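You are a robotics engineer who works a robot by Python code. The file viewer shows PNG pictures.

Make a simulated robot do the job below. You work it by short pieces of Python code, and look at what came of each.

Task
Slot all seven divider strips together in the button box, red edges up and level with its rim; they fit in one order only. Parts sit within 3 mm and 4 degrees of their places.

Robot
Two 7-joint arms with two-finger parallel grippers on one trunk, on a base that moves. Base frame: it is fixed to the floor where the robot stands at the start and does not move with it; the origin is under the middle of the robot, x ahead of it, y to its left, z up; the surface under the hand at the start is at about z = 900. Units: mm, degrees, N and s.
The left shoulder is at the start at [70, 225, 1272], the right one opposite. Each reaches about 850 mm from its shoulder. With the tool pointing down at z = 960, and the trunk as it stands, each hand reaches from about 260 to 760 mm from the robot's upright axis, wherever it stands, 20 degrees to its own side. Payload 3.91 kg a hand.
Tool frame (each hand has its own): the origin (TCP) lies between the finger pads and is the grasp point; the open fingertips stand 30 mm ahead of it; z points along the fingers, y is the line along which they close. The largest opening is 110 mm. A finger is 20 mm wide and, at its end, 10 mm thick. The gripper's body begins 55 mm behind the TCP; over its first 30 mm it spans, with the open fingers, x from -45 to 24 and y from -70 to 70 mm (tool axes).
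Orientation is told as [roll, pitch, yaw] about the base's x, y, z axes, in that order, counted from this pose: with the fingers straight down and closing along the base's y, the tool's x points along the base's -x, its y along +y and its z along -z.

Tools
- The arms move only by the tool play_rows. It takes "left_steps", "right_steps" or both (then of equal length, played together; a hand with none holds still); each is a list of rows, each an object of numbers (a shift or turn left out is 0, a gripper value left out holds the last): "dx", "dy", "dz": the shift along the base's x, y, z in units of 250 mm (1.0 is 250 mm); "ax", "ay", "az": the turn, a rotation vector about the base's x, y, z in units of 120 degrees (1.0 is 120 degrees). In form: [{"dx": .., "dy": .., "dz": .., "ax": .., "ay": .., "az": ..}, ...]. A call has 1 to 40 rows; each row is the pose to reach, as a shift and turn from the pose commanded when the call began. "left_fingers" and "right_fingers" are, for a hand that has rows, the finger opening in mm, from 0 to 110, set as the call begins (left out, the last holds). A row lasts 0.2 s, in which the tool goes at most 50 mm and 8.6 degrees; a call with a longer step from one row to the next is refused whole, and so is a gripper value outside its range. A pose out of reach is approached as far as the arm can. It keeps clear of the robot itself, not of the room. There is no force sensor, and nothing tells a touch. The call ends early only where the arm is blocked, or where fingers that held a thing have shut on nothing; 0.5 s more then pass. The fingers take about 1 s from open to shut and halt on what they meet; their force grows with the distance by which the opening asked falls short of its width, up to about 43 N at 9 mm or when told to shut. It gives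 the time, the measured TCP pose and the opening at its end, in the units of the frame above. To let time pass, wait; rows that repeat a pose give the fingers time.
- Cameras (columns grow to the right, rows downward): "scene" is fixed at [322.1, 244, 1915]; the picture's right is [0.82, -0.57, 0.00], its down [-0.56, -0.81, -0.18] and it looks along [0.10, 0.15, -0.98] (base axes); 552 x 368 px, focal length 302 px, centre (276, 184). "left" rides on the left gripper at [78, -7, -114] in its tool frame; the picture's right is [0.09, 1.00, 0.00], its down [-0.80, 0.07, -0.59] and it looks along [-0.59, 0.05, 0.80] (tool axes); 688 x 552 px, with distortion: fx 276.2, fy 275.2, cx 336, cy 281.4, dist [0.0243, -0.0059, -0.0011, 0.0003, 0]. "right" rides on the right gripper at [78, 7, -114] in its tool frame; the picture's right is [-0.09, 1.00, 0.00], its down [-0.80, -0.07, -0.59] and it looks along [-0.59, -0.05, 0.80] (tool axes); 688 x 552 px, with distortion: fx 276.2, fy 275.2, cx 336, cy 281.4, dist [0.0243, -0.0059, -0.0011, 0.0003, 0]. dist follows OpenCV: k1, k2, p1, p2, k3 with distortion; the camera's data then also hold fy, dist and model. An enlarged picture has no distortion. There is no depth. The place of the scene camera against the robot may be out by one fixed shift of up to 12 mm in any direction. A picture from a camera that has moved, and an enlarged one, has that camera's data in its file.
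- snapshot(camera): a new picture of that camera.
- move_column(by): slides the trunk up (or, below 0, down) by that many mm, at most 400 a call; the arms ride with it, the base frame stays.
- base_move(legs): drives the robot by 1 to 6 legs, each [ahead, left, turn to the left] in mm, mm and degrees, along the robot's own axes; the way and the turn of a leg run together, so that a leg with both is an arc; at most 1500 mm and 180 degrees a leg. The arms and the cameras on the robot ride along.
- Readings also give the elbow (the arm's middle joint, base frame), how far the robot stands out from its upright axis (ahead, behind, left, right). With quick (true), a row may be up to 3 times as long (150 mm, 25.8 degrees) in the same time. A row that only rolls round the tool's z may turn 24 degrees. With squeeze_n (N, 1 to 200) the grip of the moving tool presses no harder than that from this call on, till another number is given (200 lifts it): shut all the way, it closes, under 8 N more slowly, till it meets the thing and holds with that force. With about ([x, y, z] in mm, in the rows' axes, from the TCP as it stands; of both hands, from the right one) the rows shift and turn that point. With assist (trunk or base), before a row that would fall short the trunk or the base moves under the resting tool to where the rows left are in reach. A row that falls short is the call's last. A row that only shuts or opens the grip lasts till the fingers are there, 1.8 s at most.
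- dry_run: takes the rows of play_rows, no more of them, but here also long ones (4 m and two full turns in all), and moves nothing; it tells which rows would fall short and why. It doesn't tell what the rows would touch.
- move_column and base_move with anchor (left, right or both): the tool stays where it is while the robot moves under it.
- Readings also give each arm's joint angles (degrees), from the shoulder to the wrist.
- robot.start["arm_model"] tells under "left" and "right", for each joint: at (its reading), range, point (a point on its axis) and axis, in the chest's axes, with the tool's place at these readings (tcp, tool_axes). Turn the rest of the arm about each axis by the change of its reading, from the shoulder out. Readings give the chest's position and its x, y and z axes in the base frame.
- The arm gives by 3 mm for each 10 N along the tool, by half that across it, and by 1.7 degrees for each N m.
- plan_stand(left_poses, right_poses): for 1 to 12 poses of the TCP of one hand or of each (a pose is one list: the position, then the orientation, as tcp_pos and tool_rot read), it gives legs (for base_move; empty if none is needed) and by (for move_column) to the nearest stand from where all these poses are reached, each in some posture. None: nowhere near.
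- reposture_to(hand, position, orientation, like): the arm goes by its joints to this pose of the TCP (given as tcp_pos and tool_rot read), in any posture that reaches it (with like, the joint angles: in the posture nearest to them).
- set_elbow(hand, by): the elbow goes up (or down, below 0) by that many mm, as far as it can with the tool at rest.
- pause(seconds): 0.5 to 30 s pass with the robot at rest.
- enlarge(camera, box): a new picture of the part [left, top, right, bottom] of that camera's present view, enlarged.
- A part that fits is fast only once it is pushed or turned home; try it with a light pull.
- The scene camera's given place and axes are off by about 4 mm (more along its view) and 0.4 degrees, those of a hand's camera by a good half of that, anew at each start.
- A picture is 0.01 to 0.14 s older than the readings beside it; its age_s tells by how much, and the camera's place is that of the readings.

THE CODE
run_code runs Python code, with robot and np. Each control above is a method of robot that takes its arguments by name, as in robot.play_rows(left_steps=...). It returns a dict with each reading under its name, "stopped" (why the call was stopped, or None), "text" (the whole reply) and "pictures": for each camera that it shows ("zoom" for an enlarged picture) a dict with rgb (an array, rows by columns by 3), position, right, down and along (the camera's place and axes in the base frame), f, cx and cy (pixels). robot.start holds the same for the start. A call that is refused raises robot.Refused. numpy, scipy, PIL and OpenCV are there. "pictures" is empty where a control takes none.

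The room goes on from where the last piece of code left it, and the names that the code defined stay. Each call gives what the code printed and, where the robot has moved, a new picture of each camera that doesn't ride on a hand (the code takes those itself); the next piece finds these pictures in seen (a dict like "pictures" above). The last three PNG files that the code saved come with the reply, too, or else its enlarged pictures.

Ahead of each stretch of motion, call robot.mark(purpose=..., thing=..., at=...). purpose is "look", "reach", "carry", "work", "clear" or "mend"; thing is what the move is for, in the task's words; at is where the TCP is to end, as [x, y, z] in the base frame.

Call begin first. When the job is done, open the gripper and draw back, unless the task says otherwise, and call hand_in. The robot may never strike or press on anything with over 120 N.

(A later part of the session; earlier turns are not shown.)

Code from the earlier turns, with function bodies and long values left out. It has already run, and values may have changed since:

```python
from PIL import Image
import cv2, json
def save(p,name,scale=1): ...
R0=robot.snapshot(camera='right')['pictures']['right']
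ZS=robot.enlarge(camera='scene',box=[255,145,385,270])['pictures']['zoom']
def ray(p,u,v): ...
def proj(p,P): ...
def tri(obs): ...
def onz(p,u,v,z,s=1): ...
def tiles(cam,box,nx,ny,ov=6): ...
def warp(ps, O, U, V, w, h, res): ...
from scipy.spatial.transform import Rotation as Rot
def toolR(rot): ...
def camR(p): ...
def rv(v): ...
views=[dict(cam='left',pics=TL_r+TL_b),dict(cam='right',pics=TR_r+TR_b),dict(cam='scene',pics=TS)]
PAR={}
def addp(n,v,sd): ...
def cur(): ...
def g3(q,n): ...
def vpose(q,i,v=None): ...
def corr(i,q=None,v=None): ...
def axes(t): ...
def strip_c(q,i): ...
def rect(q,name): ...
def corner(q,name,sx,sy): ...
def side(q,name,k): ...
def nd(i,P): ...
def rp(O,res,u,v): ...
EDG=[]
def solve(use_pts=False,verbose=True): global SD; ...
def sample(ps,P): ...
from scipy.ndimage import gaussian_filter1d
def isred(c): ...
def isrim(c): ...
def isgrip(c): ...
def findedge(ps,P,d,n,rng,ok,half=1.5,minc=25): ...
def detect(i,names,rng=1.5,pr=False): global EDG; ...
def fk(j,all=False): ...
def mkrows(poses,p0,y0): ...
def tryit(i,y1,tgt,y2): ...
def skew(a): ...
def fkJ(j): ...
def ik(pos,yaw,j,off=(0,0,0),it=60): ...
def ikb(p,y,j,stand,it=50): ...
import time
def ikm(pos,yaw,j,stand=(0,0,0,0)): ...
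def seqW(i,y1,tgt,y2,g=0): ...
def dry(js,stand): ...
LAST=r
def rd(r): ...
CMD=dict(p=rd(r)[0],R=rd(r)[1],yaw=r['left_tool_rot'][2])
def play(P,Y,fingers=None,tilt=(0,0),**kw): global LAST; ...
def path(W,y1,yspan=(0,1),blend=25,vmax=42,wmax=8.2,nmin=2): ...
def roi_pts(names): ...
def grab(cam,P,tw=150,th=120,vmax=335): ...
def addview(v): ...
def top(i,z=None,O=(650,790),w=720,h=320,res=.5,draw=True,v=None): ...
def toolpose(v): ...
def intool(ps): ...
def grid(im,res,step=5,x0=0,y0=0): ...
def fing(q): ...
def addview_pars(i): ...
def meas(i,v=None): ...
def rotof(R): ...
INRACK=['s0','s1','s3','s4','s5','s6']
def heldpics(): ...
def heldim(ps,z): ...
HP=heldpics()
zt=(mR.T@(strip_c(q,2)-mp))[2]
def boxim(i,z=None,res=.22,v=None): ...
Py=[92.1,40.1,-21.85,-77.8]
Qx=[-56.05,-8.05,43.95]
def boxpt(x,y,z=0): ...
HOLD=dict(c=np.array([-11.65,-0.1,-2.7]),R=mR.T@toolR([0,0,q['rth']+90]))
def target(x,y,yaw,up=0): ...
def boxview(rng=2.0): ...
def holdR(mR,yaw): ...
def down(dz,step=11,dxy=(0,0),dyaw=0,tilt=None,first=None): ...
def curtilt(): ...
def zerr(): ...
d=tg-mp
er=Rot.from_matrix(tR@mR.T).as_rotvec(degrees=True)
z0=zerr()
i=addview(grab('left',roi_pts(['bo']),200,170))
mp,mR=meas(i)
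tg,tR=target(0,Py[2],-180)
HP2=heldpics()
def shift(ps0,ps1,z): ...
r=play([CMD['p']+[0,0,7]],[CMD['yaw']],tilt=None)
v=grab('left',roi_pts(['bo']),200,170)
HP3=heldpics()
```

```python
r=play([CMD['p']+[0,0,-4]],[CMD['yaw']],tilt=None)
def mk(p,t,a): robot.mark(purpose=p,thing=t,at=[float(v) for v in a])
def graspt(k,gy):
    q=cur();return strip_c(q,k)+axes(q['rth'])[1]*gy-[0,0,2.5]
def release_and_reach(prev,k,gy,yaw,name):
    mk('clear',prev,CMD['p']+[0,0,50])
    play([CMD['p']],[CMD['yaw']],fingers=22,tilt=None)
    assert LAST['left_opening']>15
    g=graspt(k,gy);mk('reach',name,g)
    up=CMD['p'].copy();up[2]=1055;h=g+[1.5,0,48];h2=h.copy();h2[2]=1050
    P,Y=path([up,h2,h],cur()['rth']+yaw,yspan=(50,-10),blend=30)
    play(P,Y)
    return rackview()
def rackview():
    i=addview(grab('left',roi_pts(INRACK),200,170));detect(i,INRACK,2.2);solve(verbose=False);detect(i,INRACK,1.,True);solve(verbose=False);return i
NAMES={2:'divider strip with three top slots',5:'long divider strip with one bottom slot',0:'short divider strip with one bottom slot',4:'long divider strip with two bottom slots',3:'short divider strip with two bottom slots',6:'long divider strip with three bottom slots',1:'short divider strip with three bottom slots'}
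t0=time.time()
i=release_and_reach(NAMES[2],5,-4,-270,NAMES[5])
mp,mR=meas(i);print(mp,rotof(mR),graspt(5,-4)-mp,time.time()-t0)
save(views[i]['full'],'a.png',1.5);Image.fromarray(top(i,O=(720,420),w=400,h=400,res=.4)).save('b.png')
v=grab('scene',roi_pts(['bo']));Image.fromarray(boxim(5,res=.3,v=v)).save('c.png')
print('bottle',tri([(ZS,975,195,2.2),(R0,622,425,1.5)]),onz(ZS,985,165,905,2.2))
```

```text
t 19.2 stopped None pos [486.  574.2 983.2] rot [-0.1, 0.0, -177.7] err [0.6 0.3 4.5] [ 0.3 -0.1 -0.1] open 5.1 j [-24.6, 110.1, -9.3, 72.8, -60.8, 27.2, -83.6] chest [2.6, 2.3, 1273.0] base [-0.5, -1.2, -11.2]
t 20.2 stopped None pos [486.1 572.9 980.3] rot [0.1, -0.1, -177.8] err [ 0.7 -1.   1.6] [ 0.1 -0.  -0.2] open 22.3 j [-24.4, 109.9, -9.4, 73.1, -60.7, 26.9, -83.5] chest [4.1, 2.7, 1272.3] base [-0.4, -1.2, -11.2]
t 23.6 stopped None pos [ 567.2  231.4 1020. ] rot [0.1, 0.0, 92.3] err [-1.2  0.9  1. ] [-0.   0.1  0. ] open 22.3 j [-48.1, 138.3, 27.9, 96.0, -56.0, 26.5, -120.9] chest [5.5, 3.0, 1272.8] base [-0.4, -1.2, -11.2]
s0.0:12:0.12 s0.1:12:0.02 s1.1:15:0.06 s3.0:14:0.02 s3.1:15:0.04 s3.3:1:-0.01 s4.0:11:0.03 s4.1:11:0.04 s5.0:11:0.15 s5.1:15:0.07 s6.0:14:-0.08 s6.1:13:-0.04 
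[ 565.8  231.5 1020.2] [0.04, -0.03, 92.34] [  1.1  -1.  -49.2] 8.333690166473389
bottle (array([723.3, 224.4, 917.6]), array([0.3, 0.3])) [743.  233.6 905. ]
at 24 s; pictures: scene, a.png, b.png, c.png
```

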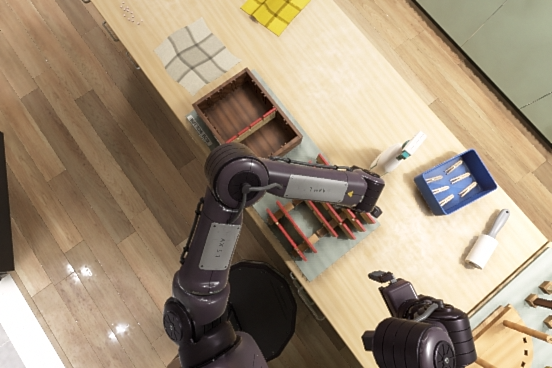

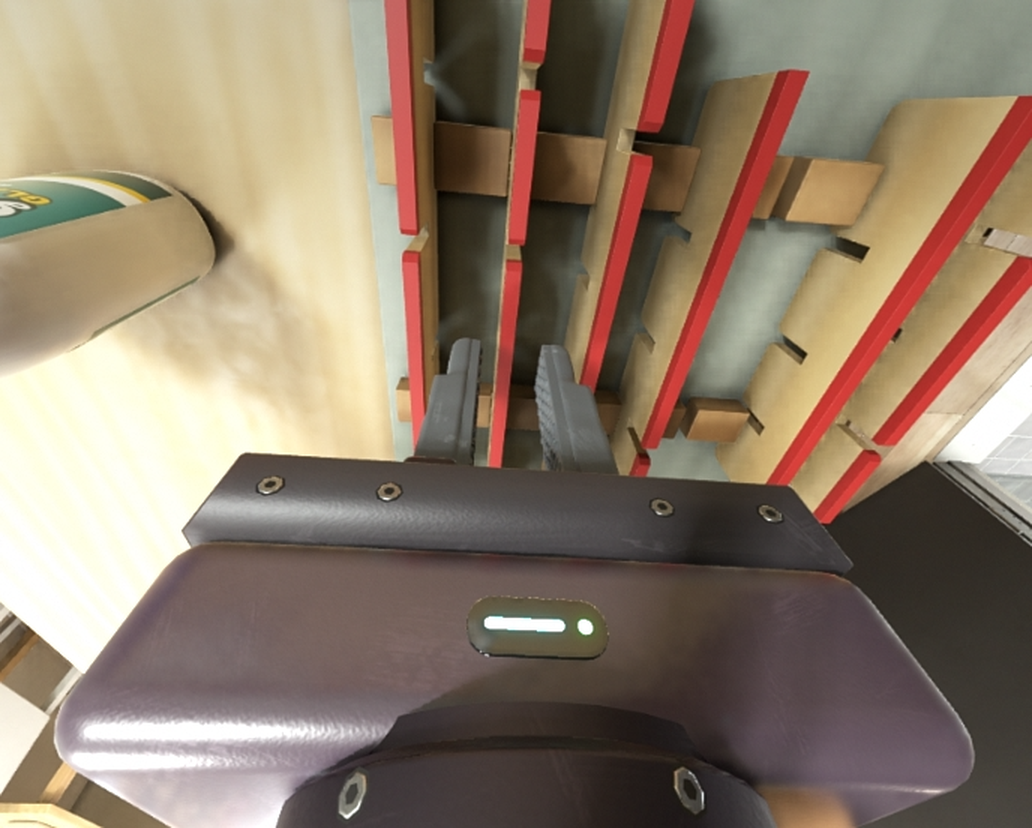

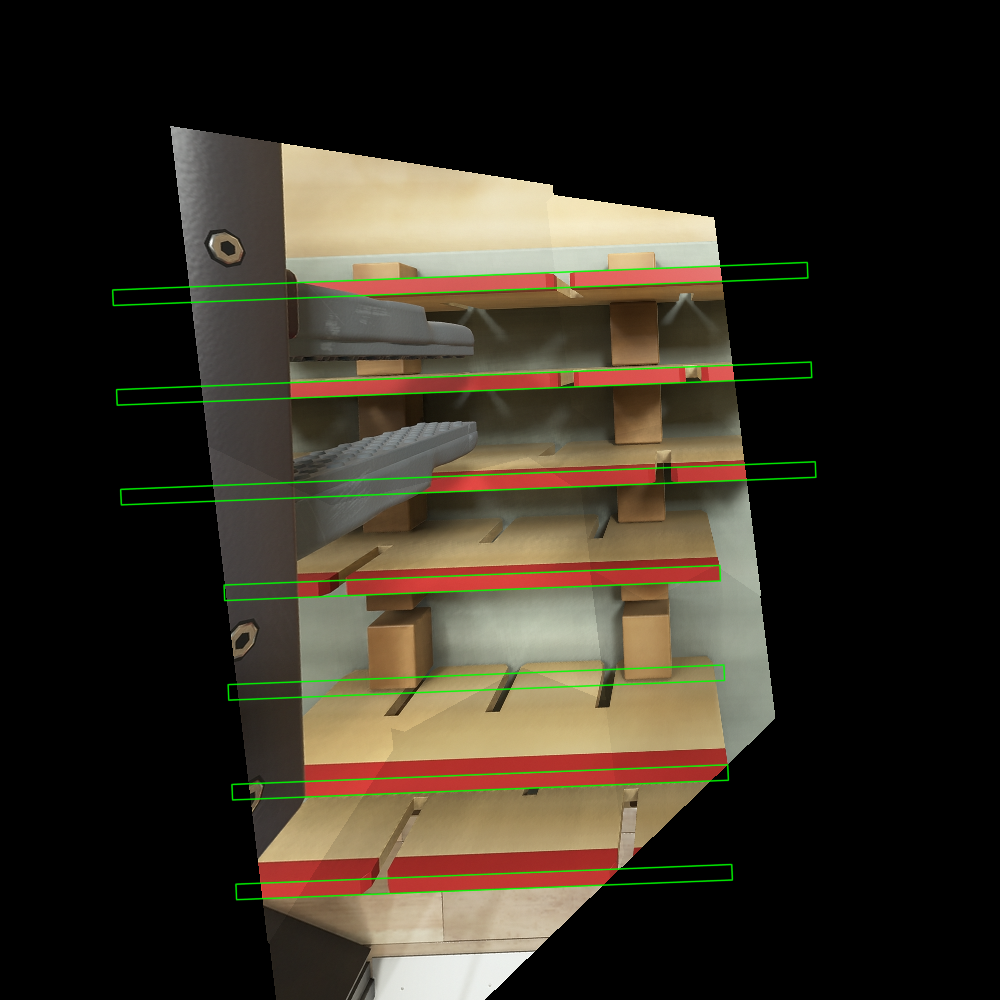

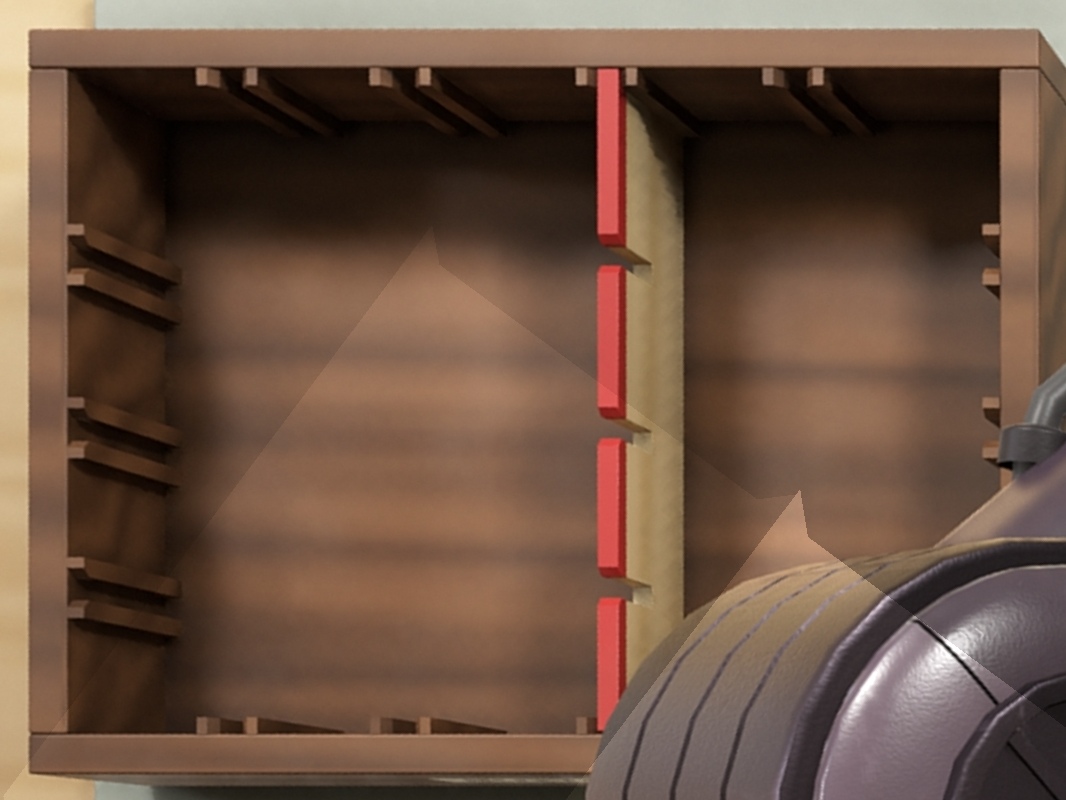

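```python
def grasp(i,k,gy,yaw):
    global HP,zt,HOLD
    mp,mR=meas(i);g=graspt(k,gy);d=g-mp;q=cur()
    er=Rot.from_matrix(toolR([0,0,q['rth']+yaw])@mR.T).as_rotvec(degrees=True)
    mk('reach',NAMES[k],g)
    P,Y=path([CMD['p']+[d[0],d[1],-18],CMD['p']+d],CMD['yaw']+er[2],vmax=22)
    r=play(P,Y,tilt=tuple(curtilt()+.5*er[:2]))
    assert r['stopped'] is None and np.linalg.norm(rd(r)[0]-g)<3.2, rd(r)[0]-g
    r=play([CMD['p']],[CMD['yaw']],fingers=0,tilt=None)
    i=addview(grab('left',roi_pts(INRACK),200,170));INRACK.remove(f's{k}')
    detect(i,INRACK,2.2);solve(verbose=False);detect(i,INRACK,1.,True);solve(verbose=False)
    mp,mR=meas(i);q=cur();HOLD=dict(c=mR.T@(strip_c(q,k)-mp),R=holdR(mR,q['rth']+yaw));zt=HOLD['c'][2]
    print(mp,rotof(mR),'strip centre in tool',HOLD['c'].round(2).tolist())
    HP=heldpics();Image.fromarray(heldim(HP,zt)).save('a.png');save(views[i]['full'],'b.png',1.3)
    return i
i=grasp(i,5,-4,-270)
```

```text
t 24.9 stopped None pos [568.1 228.5 972.6] rot [0.0, 0.0, 92.3] err [-1.4 -1.1  2.8] [0.  0.  0.1] open 22.3 j [-55.0, 139.4, 27.7, 94.1, -50.6, 23.0, -119.3] chest [5.5, 2.5, 1272.8] base [-0.4, -1.2, -11.2]
t 25.6 stopped None pos [569.4 230.1 971.7] rot [0.1, 0.1, 92.3] err [-0.1  0.5  1.9] [-0.1  0.1  0.1] open 5.1 j [-55.0, 139.3, 27.6, 94.0, -50.6, 23.1, -119.4] chest [5.5, 2.6, 1272.8] base [-0.4, -1.2, -11.2]
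s1.1:6:0.05 s3.0:11:0.04 s3.1:11:0.02 s3.3:1:0.00 s4.0:11:0.04 s4.1:11:0.02 s6.0:10:-0.06 s6.1:10:-0.04 
[567.5 229.2 972.5] [0.1, 0.04, 92.39] strip centre in tool [-5.37, 0.44, -0.91]
at 26 s; pictures: scene, a.png, b.png
```

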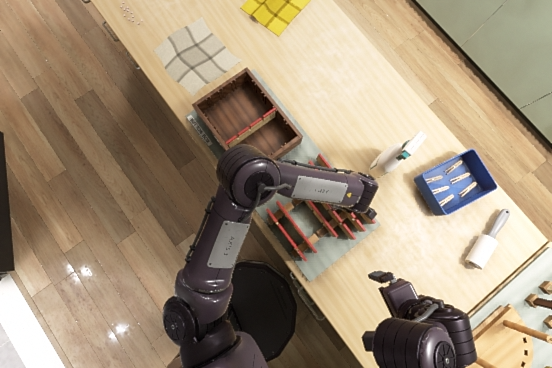

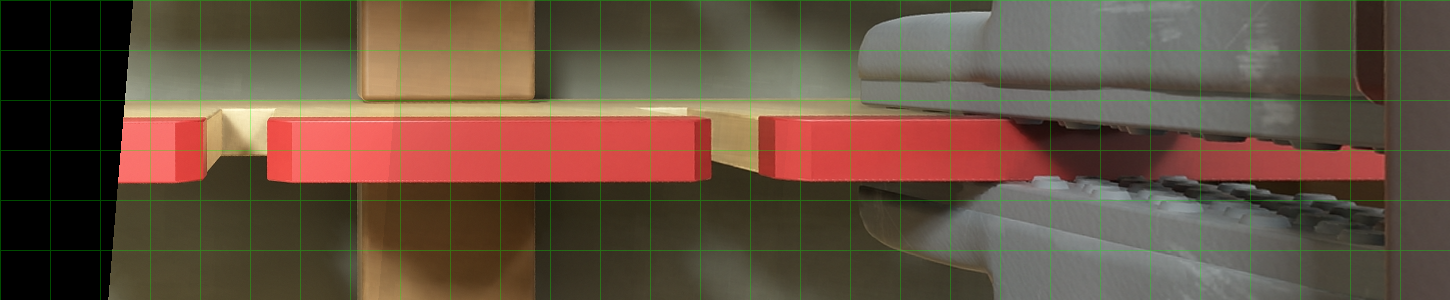

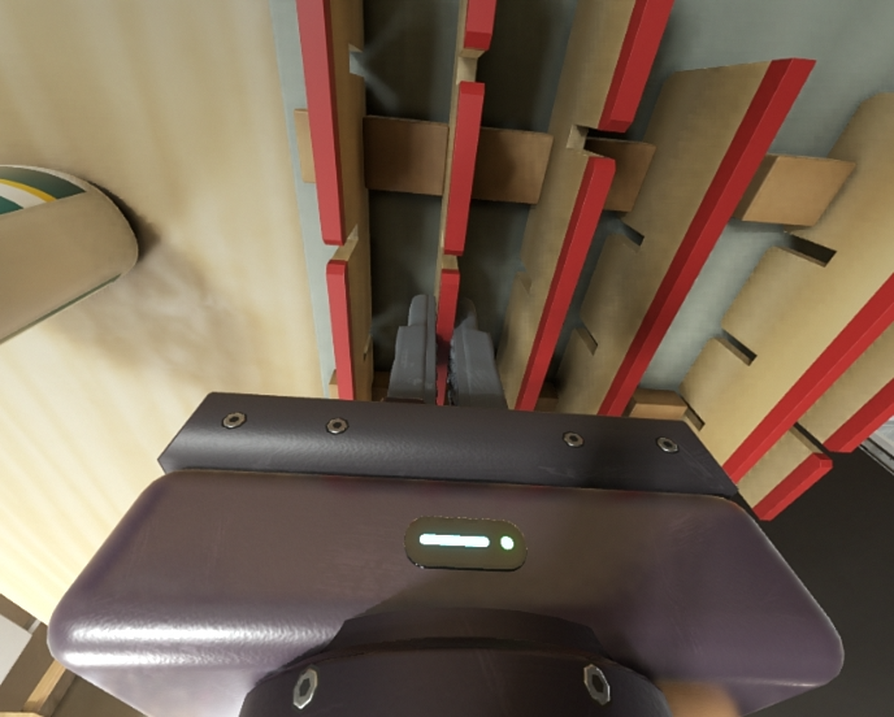

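```python
HOLD['c'][1]=0.0
for k in range(4): addp(f'P{k}',Py[k],.2)
for k in range(3): addp(f'Q{k}',Qx[k],.2)
addp('gw',9.0,.1)
_rect0=rect
def rect(q,name):
    if name[0]!='g': return _rect0(q,name)
    ex,ey=axes(q['bth']);c=np.array([q['bx'],q['by'],q['bz']]);s=1 if name[3]=='+' else -1
    if name[1]=='P': return c+ey*q[name[1:3]]+ex*s*(q['W']/2-3),ex,ey,2.5,q['gw']
    return c+ex*q[name[1:3]]+ey*s*(q['L']/2-3),ex,ey,q['gw'],2.5
GN=[f'gP{k}{s}' for k in range(4) for s in '+-']+[f'gQ{k}{s}' for k in range(3) for s in '+-']
def detg(i,rng=1.2,pr=False):
    global EDG
    q=cur();ps=corr(i);o,R=vpose(q,i);EDG=[e for e in EDG if not(e[0]==i and e[1][0]=='g')];F=[]
    for nme in GN:
        for k in ((2,3) if nme[1]=='P' else (0,1)):
            c,d,n,l=side(q,nme,k)
            s=findedge(ps,c,d,n,rng,lambda a,b:isrim(a) and a.sum()>b.sum()+30 and a[0]<200,half=1.2,minc=20)
            if s is not None: F.append((nme,k,s*(1 if k%2==0 else -1),(c+s*n-o)@R))
    for t in 'PQ':
        G=[f for f in F if f[0][1]==t]
        if not G: continue
        m=np.median([f[2] for f in G])
        for nme,k,s,D in G:
            if abs(s-m)<.8: EDG.append((i,nme,k,(D/np.linalg.norm(D))[None]))
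        if pr: print(t,[round(float(f[2]),2) for f in G])
for j in (0,3,5,9,10): detg(j,1.,True)
solve()
def boxview(rng=2.0):
    i=addview(grab('left',roi_pts(['bo']),200,170));detect(i,['bo','bi'],rng);detg(i,rng);solve(verbose=False);detect(i,['bo','bi'],1.,True);detg(i,.9,True);solve(verbose=False);return i
def carry(k,x,y,yaw,off=(.7,0,-2)):
    q=cur();tg,tR=target(x,y,yaw);mk('carry',NAMES[k],tg)
    up=CMD['p'].copy();up[2]=1073;h=tg+off+[0,0,70];h2=h.copy();h2[2]=1073
    P,Y=path([up,h2,h],q['bth']+yaw,yspan=(88,-15),blend=28)
    r=play(P,Y,tilt=(0,0));assert r['stopped'] is None
    i=boxview();report(i,x,y,yaw);return i
def report(i,x,y,yaw):
    mp,mR=meas(i);tg,tR=target(x,y,yaw);print(mp,rotof(mR),'to go',(tg-mp).round(2).tolist(),Rot.from_matrix(tR@mR.T).as_rotvec(degrees=True).round(2).tolist())
    HP2=heldpics();Image.fromarray(np.vstack([heldim(HP,zt),heldim(HP2,zt)])).save('a.png')
    Image.fromarray(grid(boxim(i,res=.25),.25,10)).save('b.png')
i=carry(5,Qx[1],0,-90)
```

```text
P [0.05, 0.19, 0.08, 0.06, -0.11, -0.01, -0.15, 0.1, -0.03]
Q [0.15, -0.0, 0.09, -0.03, 0.13, -0.03, 0.05, -0.08, 0.09, -0.06, 0.12, -0.1]
P [0.23, 0.04, 0.41, 0.27, 0.24, 0.09, 0.4, 0.28, 0.24, 0.06, 0.33, 0.22, 0.2, 0.03, 0.28, 0.17]
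Q [-0.03, -0.15, 0.03, -0.11, -0.04, -0.17, 0.01, -0.14, -0.04, -0.22]
P [0.19, -0.09, 0.08, -0.13, 0.22, -0.08, 0.08, -0.05, 0.26, -0.08, -0.05, 0.24, -0.1, 0.13, -0.06]
Q [0.02, -0.23, -0.04, -0.16, -0.01, -0.25, -0.04, -0.23, -0.03, -0.33]
P [0.1, -0.1, -0.06, -0.23, -0.22, -0.33, -0.5]
Q [-0.59, -0.77, -0.17, -0.34, -0.49, -0.65, -0.21, -0.35, -0.4, -0.58, -0.27, -0.36]
P [0.31, 0.05, -0.09, -0.31, -0.4, -0.61]
Q [-0.62, -0.55, -0.7, -0.53, -0.62, -0.43, -0.58]
cost 175.1 n 3037
rx=367.43(0.32) ry=226.23(0.34) rz=973.80(1.26) rth=2.26(0.09) sp=39.94(0.05) Ls=198.60(0.21) Ll=278.27(0.29) T=6.21(0.02) bx=472.90(0.48) by=595.07(0.35) bz=985.43(1.26) bth=2.29(0.09) W=200.31(0.19) L=279.84(0.27) wt=11.42(0.03) leftt0=-1.78(0.24) leftr0=-0.07(0.04) leftt1=0.44(0.71) leftr1=-0.01(0.06) leftt2=-5.20(1.12) leftr2=0.30(0.08) rightt0=3.20(0.81) rightr0=-0.12(0.08) rightt1=-1.16(1.03) rightr1=-0.17(0.09) rightt2=1.85(1.24) rightr2=0.03(0.10) scenet0=1.63(1.05) scener0=-0.26(0.07) scenet1=1.01(0.97) scener1=0.85(0.08) scenet2=7.08(1.57) scener2=-0.12(0.10) P0=92.12(0.09) P1=40.18(0.07) P2=-21.76(0.06) P3=-77.73(0.09) Q0=-56.16(0.07) Q1=-8.20(0.05) Q2=43.78(0.06) gw=9.08(0.02)
t 32.1 stopped None pos [ 463.8  599.7 1053.3] rot [-0.1, 0.2, -87.8] err [-1.5 -0.4  0.8] [ 0.2  0.1 -0.1] open 5.0 j [-7.6, 113.9, -20.1, 72.0, -70.0, 30.8, -1.7] chest [4.4, 3.2, 1271.9] base [-0.4, -1.2, -11.2]
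bo.0:19:-0.21 bo.1:9:0.07 bi.0:11:-0.26 bi.1:16:0.05 
P [0.06, 0.05, -0.07, -0.01, 0.0, 0.02, -0.07, -0.01, -0.01, -0.02, -0.01, 0.05, 0.05]
[ 464.3  598.9 1053.3] [-0.08, 0.11, -87.66] to go [0.3, 1.3, -68.81] [-0.06, -0.08, -0.05]
at 32 s; pictures: scene, a.png, b.png
```

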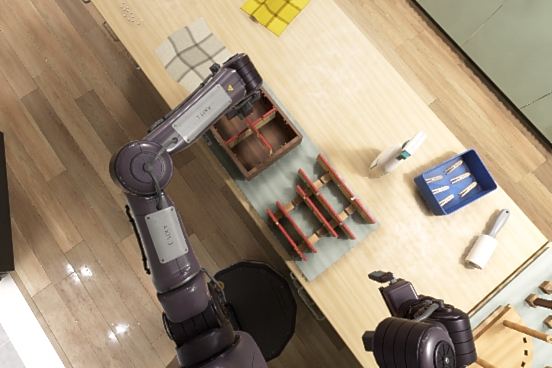

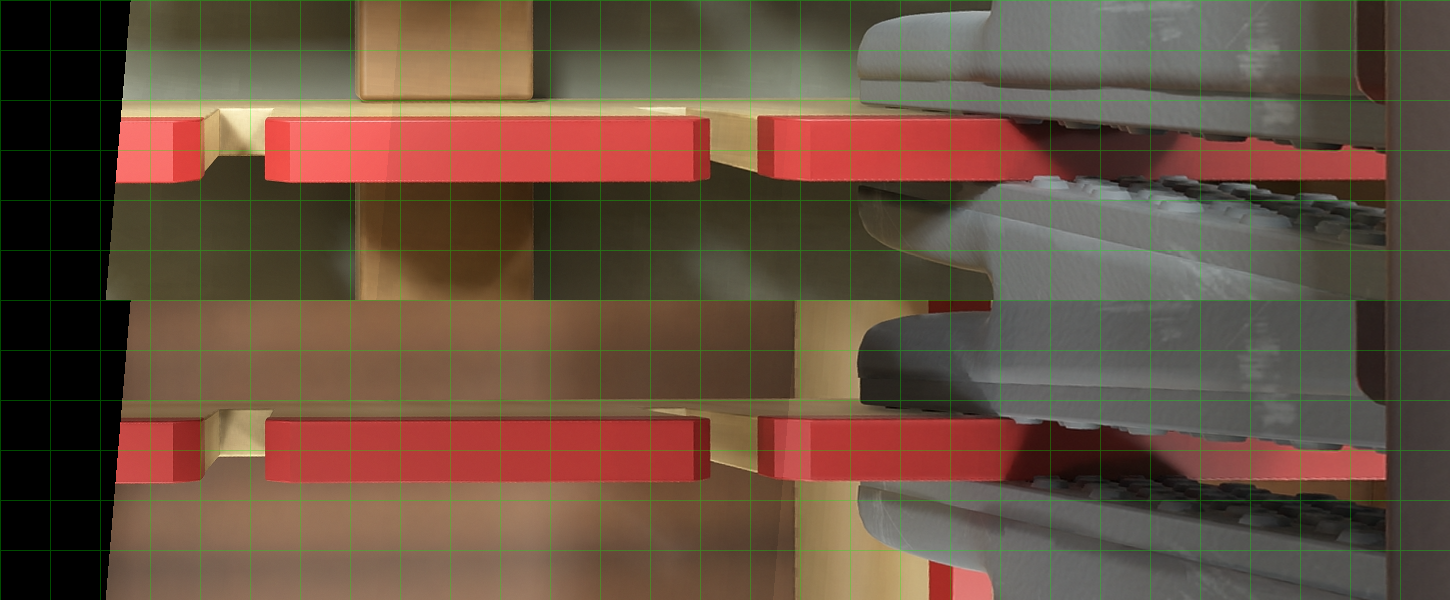

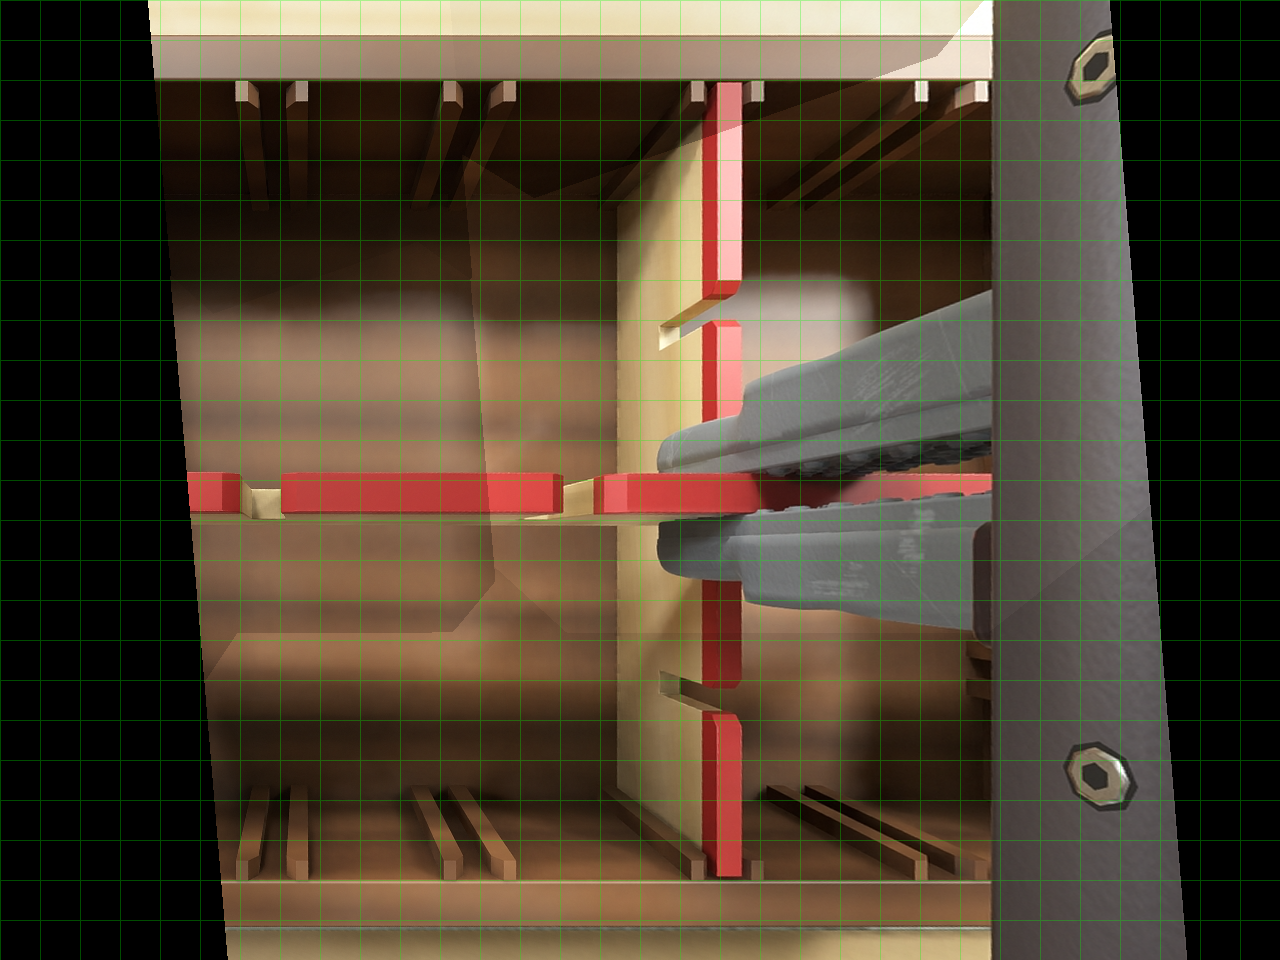

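```python
def insert(i,k,x,y,yaw):
    mp,mR=meas(i);tg,tR=target(x,y,yaw);d=tg-mp;er=Rot.from_matrix(tR@mR.T).as_rotvec(degrees=True)
    assert np.linalg.norm(d[:2])<5 and -78<d[2]<-64 and abs(er).max()<1.2,(d,er)
    mk('work',NAMES[k],tg);z0=zerr()
    r=down(d[2]+48,8.5,d[:2],er[2],tuple(curtilt()+er[:2]),first=max(2,-d[2]-65))
    if r['stopped'] is None and zerr()-z0<2.8: r=down(-50,13)
    else: print('NOT FREE')
    i=boxview();report(i,x,y,yaw);return i
i=insert(i,5,Qx[1],0,-90)
```

```text
t 33.2 stopped None pos [ 466.1  601.6 1032. ] rot [-0.1, 0.1, -87.8] err [0.5 0.2 0.3] [ 0.1  0.2 -0. ] open 5.0 j [-9.9, 111.9, -19.3, 71.4, -68.1, 29.7, -1.2] chest [4.5, 3.5, 1271.9] base [-0.5, -1.2, -11.2]
t 34.3 stopped None pos [464.9 600.5 984.1] rot [-0.1, 0.1, -87.7] err [-0.7 -0.9  2.4] [0.1 0.2 0.1] open 5.1 j [-16.5, 107.6, -16.0, 70.3, -63.5, 26.7, 0.2] chest [4.3, 2.8, 1272.1] base [-0.4, -1.2, -11.2]
bo.0:10:-0.54 bo.1:11:0.07 bi.0:8:0.04 bi.1:11:0.08 
P [0.0, -0.01, -0.02, -0.08, 0.02, -0.11, -0.11]
[465.  600.7 985.1] [-0.1, 0.02, -87.63] to go [-0.44, -0.38, -0.85] [0.03, -0.1, -0.07]
at 34 s; pictures: scene, a.png, b.png
```

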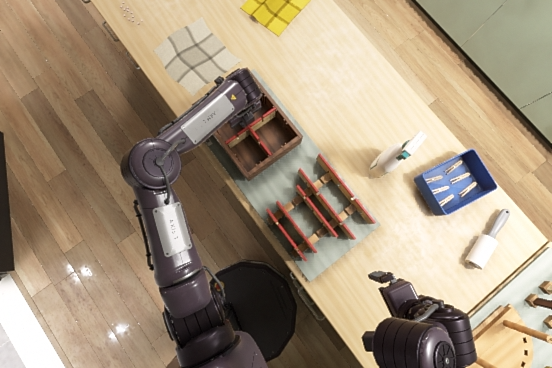

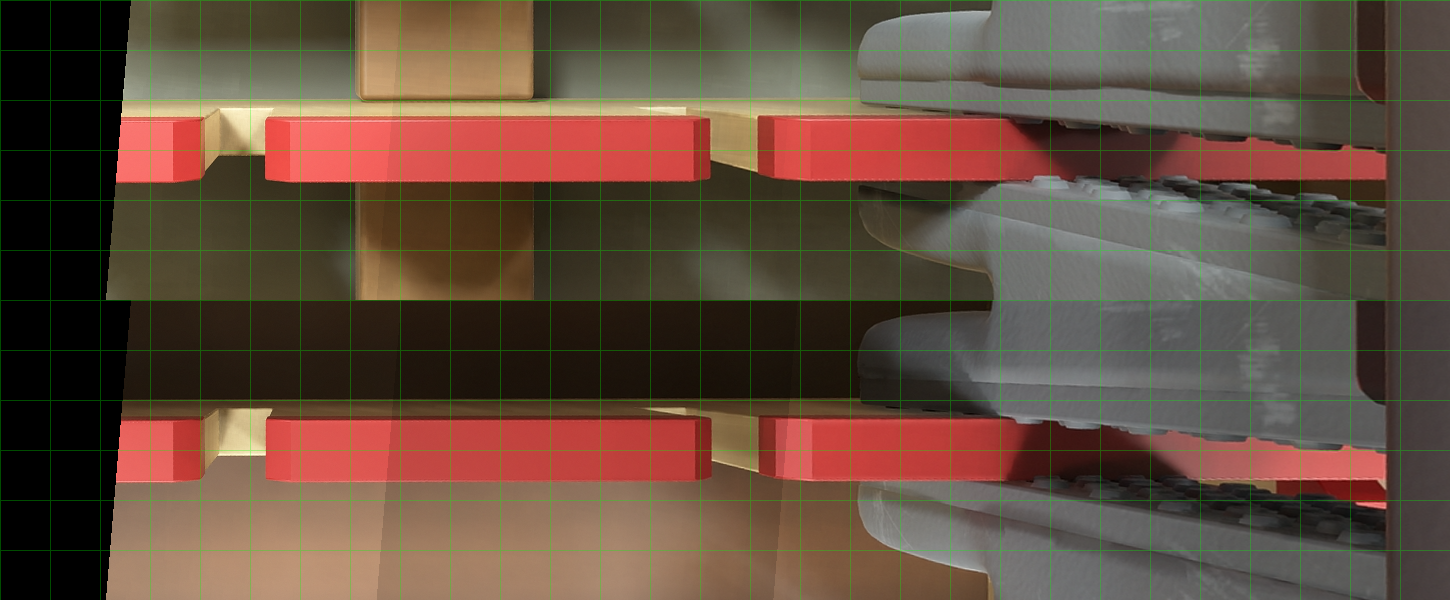

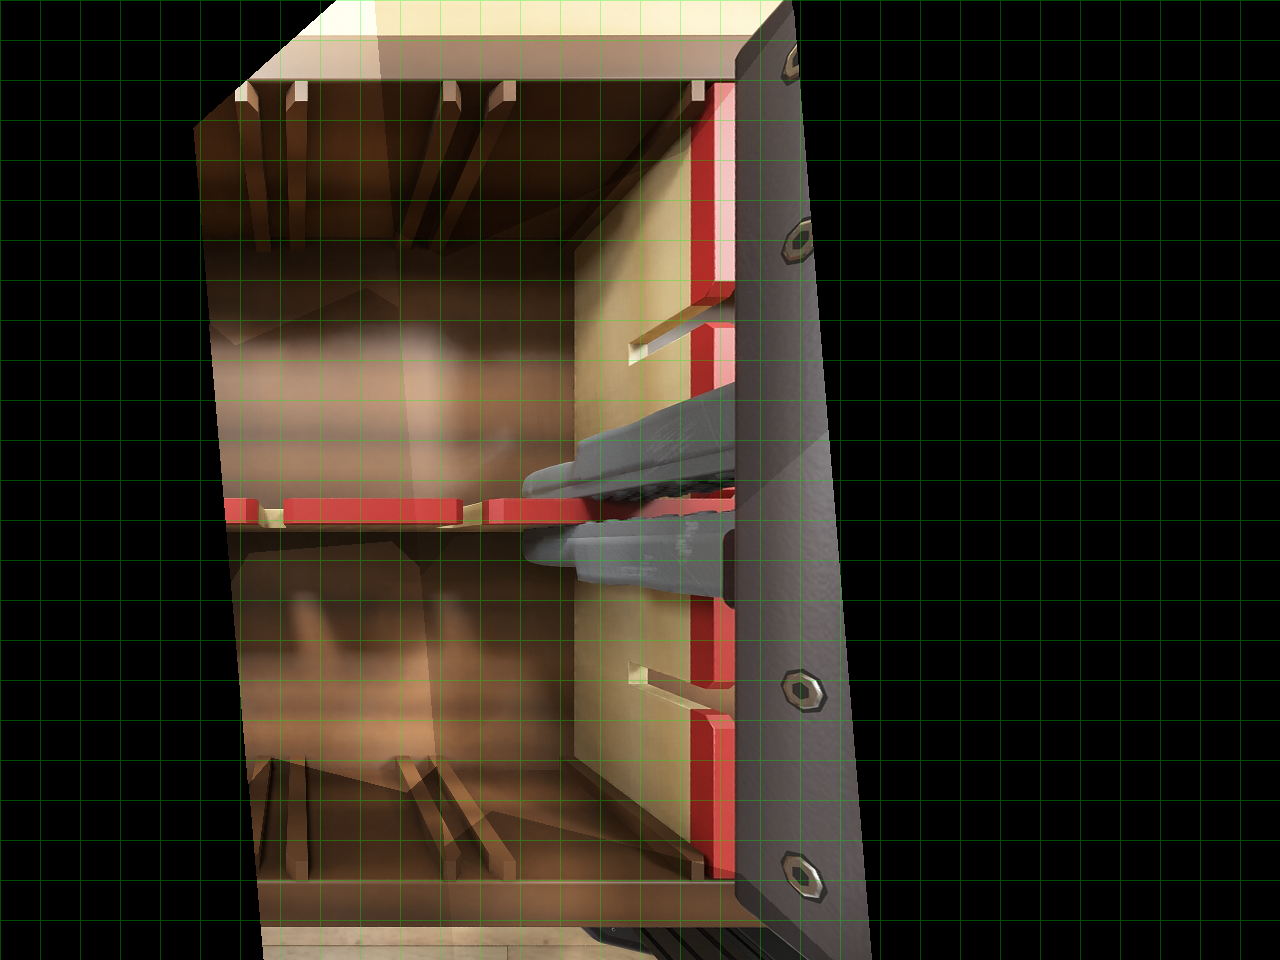

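```python
i=release_and_reach(NAMES[5],0,14,-90,NAMES[0])
mp,mR=meas(i);d=graspt(0,14)-mp;print(mp,rotof(mR),d)
Image.fromarray(top(i,O=(680,420),w=400,h=400,res=.4)).save('c.png')
if np.linalg.norm(d[:2])<5 and np.linalg.norm(mp-rd(LAST)[0])<3: i=grasp(i,0,14,-90)
```

```text
t 35.3 stopped None pos [465.1 602.2 982.4] rot [-0.1, -0.2, -87.8] err [-0.5  0.8  0.7] [-0.2  0.2 -0. ] open 22.5 j [-17.2, 107.5, -15.5, 70.1, -63.4, 26.7, 0.2] chest [4.4, 3.2, 1271.9] base [-0.4, -1.1, -11.2]
t 38.8 stopped None pos [ 366.   240.  1020.8] rot [-0.1, -0.2, -87.7] err [-2.4 -0.3  1.7] [-0.2  0.1  0. ] open 22.5 j [-13.9, 117.5, 7.5, 139.9, -64.4, 11.0, 71.0] chest [5.2, 1.0, 1272.7] base [-0.4, -1.2, -11.2]
s0.0:13:0.00 s0.1:11:-0.07 s0.2:1:0.01 s1.0:11:-0.08 s1.1:10:-0.08 s1.2:1:0.01 s3.0:11:-0.07 s3.1:10:-0.05 s3.2:1:-0.02 s4.0:15:-0.03 s4.1:16:-0.03 s6.0:7:-0.04 s6.1:8:-0.03 
[ 366.   239.3 1022.6] [-0.17, -0.13, -87.66] [  1.    1.  -51.5]
t 40.0 stopped None pos [367.5 239.7 969.5] rot [-0.1, -0.2, -87.8] err [-1.9 -1.6  1.9] [-0.3  0.2 -0. ] open 22.5 j [-28.3, 118.0, 8.6, 136.4, -57.2, 1.6, 69.5] chest [5.4, 0.9, 1272.7] base [-0.4, -1.2, -11.2]
t 40.9 stopped None pos [368.7 239.5 968.4] rot [0.0, 0.1, -87.8] err [-0.7 -1.8  0.8] [ 0.   0.1 -0. ] open 4.9 j [-28.2, 118.0, 8.6, 136.5, -57.3, 1.4, 69.6] chest [5.2, 0.9, 1272.7] base [-0.5, -1.2, -11.2]
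s1.0:7:-0.08 s1.1:10:-0.08 s1.2:1:0.01 s3.0:6:-0.05 s3.1:6:-0.02 s4.0:5:0.00 s4.1:6:-0.02 
[367.7 240.7 969.5] [-0.04, 0.08, -87.68] strip centre in tool [-14.31, -0.73, -4.03]
at 41 s; pictures: scene, c.png, a.png, b.png
```

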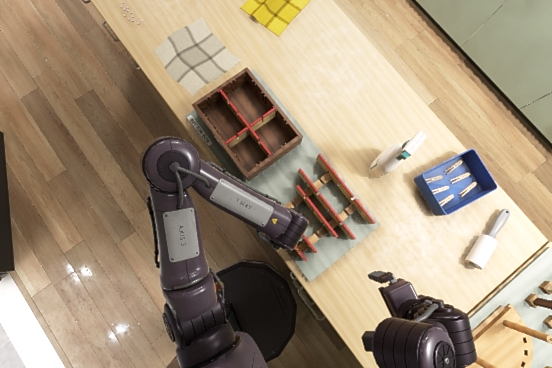

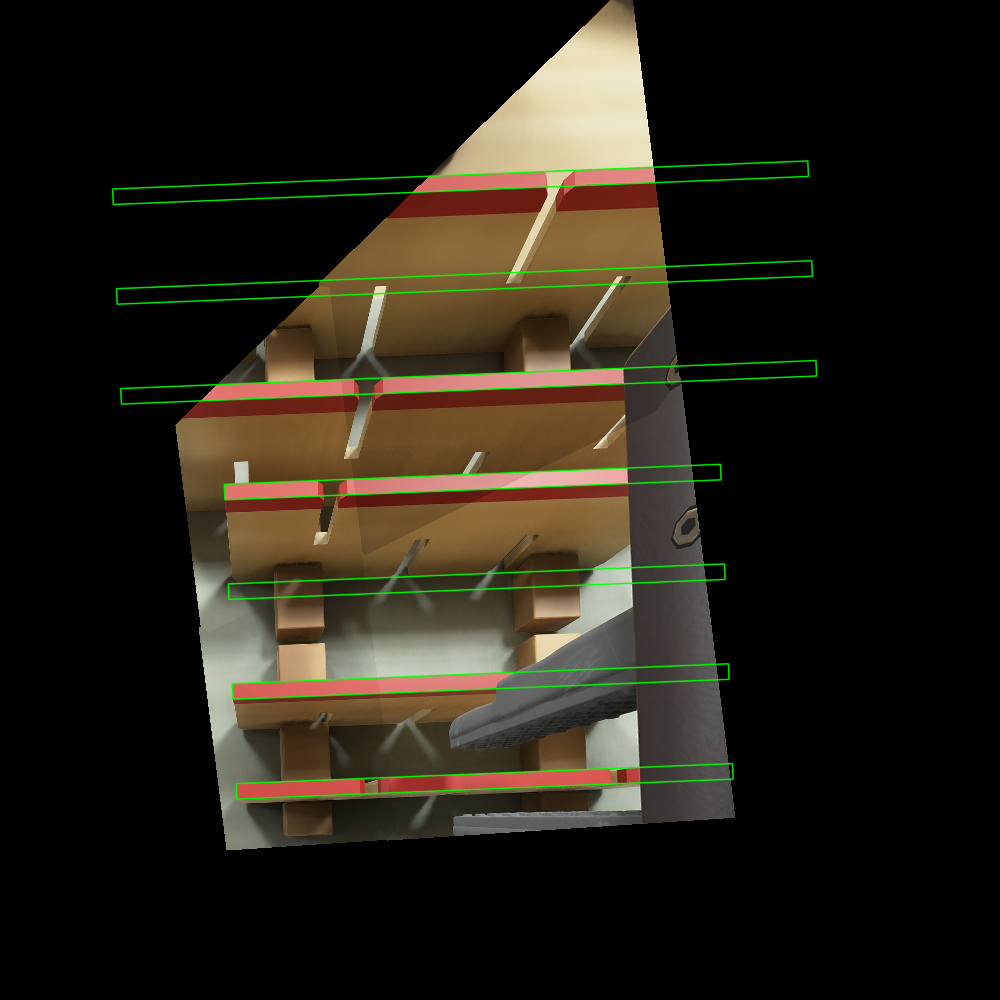

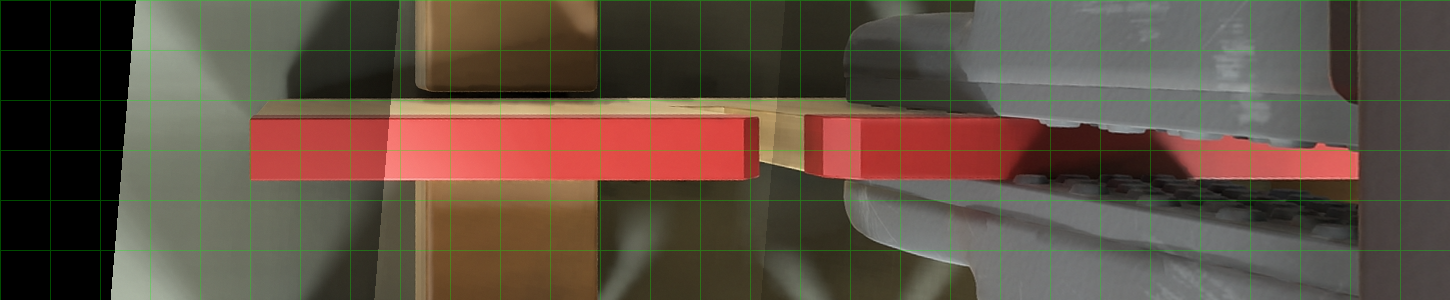

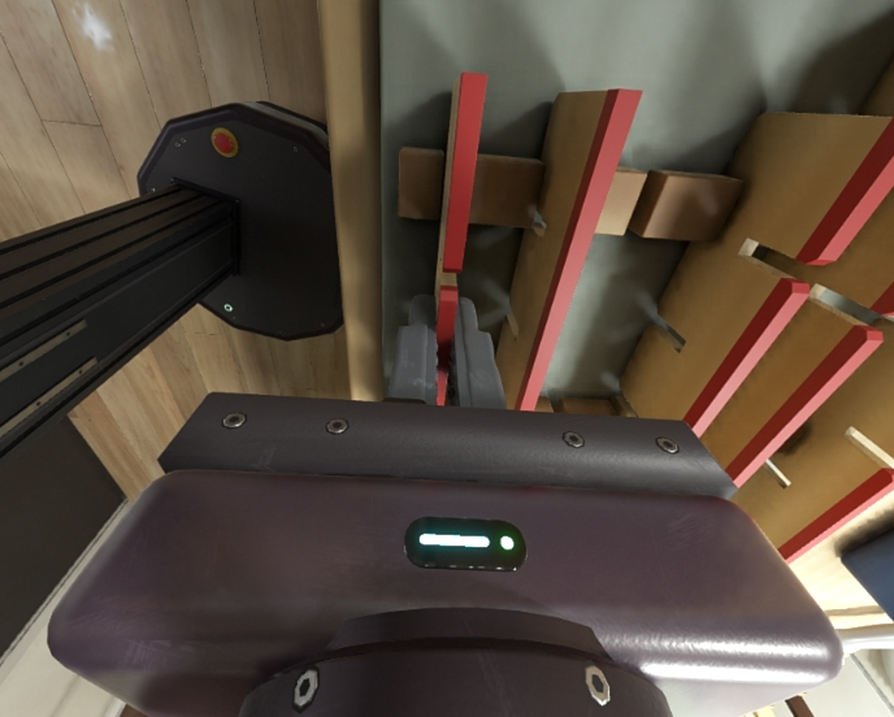

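```python
HOLD['c'][1]=0.0
Py=[PAR[f'P{k}'][0] for k in range(4)];Qx=[PAR[f'Q{k}'][0] for k in range(3)];print(np.round(Py,2).tolist(),np.round(Qx,2).tolist())
i=carry(0,-.15,Py[0],-180)
```

```text
[92.17, 40.19, -21.78, -77.77] [-56.18, -8.2, 43.79]
t 45.3 stopped None pos [ 482.7  688.7 1052.2] rot [0.0, 0.2, -177.7] err [-1.3  0.7  3.1] [ 0.  -0.2 -0. ] open 4.9 j [-38.7, 122.6, -28.1, 51.0, -34.7, 60.2, -77.9] chest [5.2, 3.1, 1272.3] base [-0.5, -1.2, -11.2]
bo.0:23:-0.06 bo.2:19:0.12 bo.3:12:-0.01 bi.0:15:-0.01 bi.2:14:0.01 bi.3:8:0.13 
P [-0.09, -0.05, -0.04, -0.04, -0.08, -0.1, -0.18]
Q [0.21, 0.27, -0.07, -0.05, 0.08, 0.15, -0.03, -0.02, -0.11, 0.01, 0.02]
[ 483.   688.  1052.1] [0.05, 0.08, -177.58] to go [0.44, 0.16, -71.08] [0.05, -0.0, -0.14]
at 45 s; pictures: scene, a.png, b.png
```

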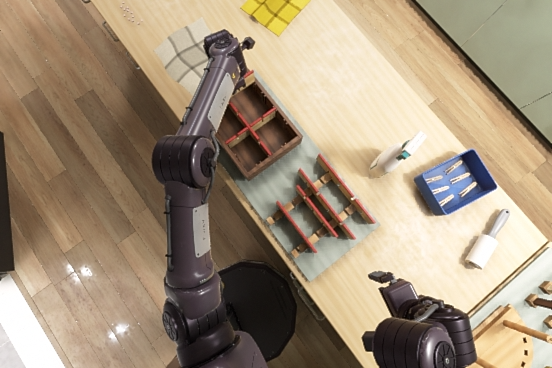

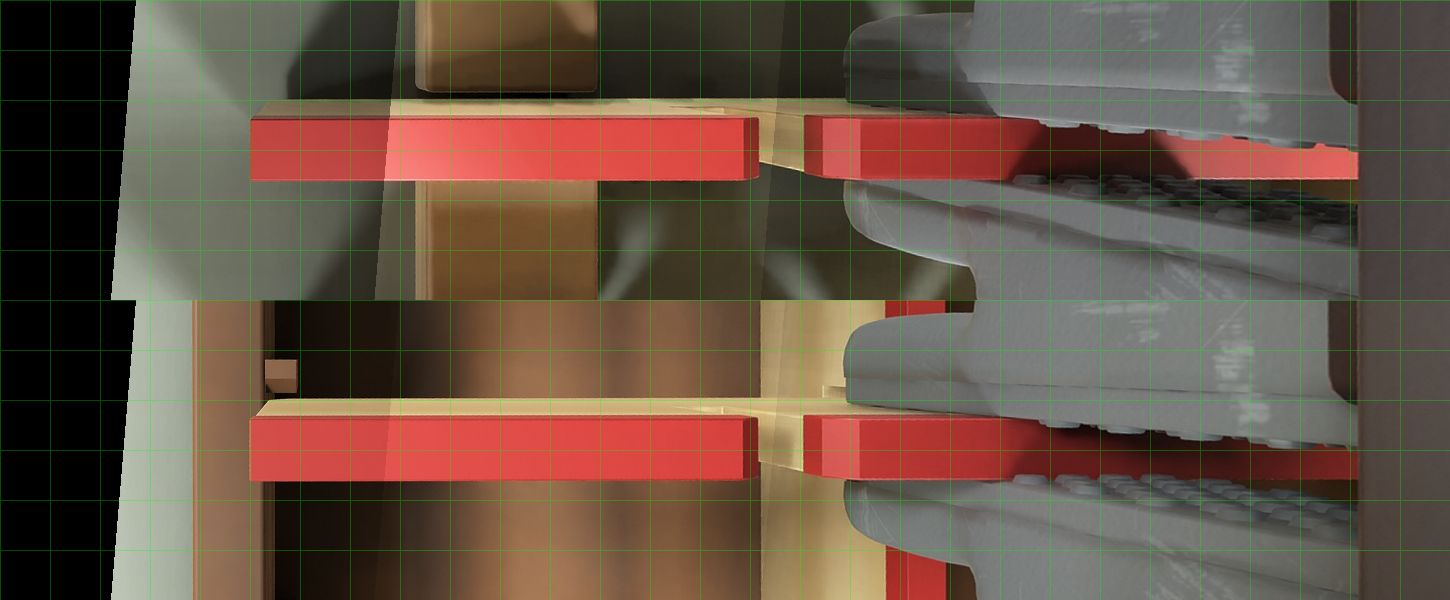

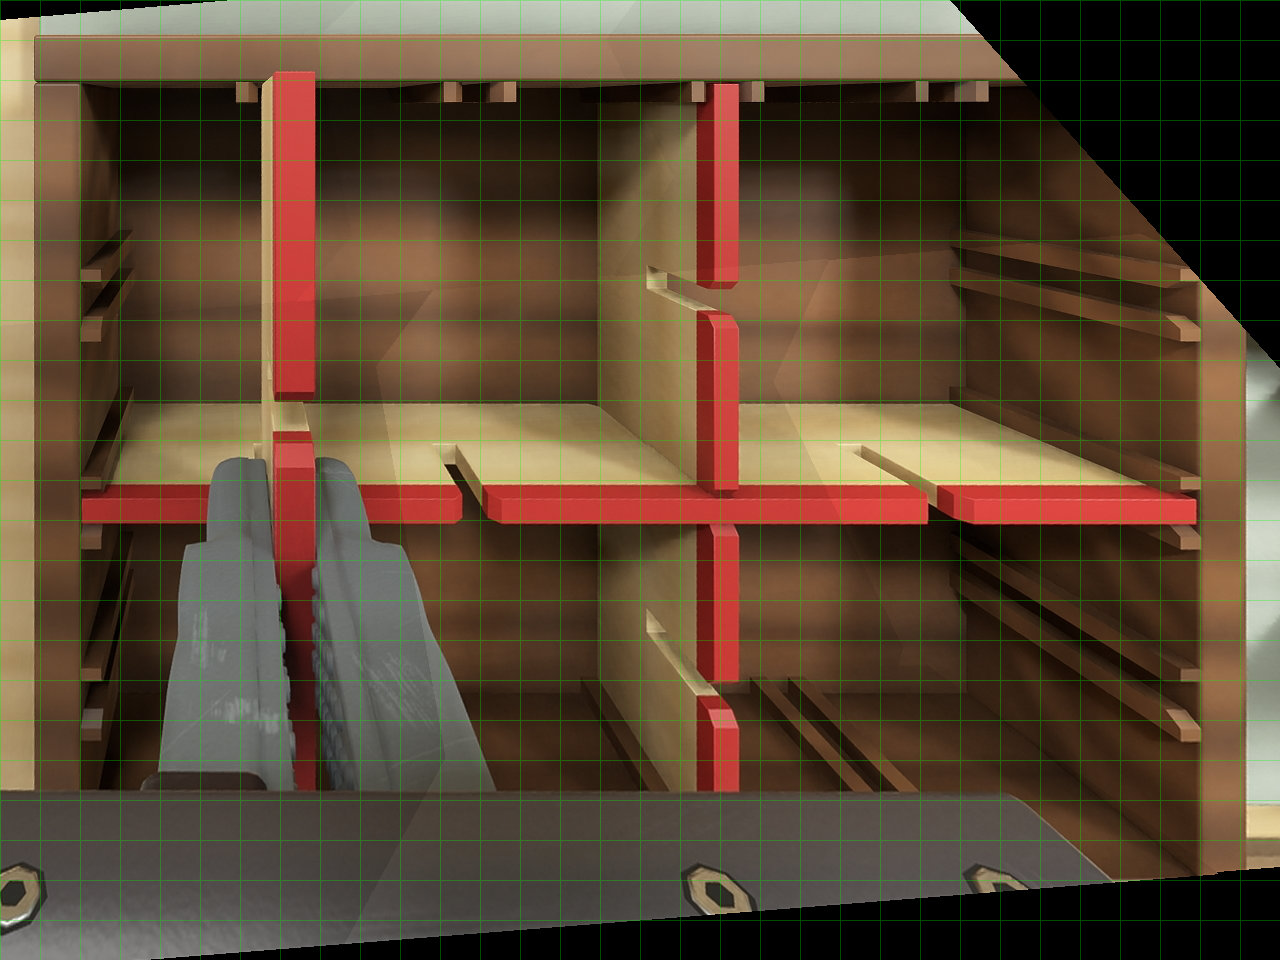

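```python
i=insert(i,0,-.4,Py[0],-180)
```

```text
t 46.4 stopped None pos [ 484.3  689.3 1027.3] rot [0.0, 0.1, -177.7] err [0.1 1.1 1.2] [-0.  -0.1  0.1] open 4.9 j [-41.6, 120.9, -25.7, 51.0, -32.9, 58.1, -76.5] chest [5.5, 3.4, 1272.3] base [-0.4, -1.2, -11.2]
t 47.5 stopped None pos [482.7 688.1 979.7] rot [0.0, 0.1, -177.7] err [-1.5 -0.1  3.6] [-0.  -0.1  0.1] open 4.9 j [-50.7, 117.9, -19.6, 49.1, -28.0, 55.3, -73.0] chest [4.5, 3.8, 1271.8] base [-0.5, -1.1, -11.2]
bo.0:5:-0.05 bo.2:11:0.14 bi.0:13:-0.06 bi.2:9:0.08 
P [-0.09, -0.04, -0.03, 0.02, 0.06]
Q [0.08, -0.01, 0.07]
[482.9 687.1 981.1] [-0.08, -0.01, -177.54] to go [0.6, 0.93, -0.1] [-0.08, -0.1, -0.21]
at 48 s; pictures: scene, a.png, b.png
```

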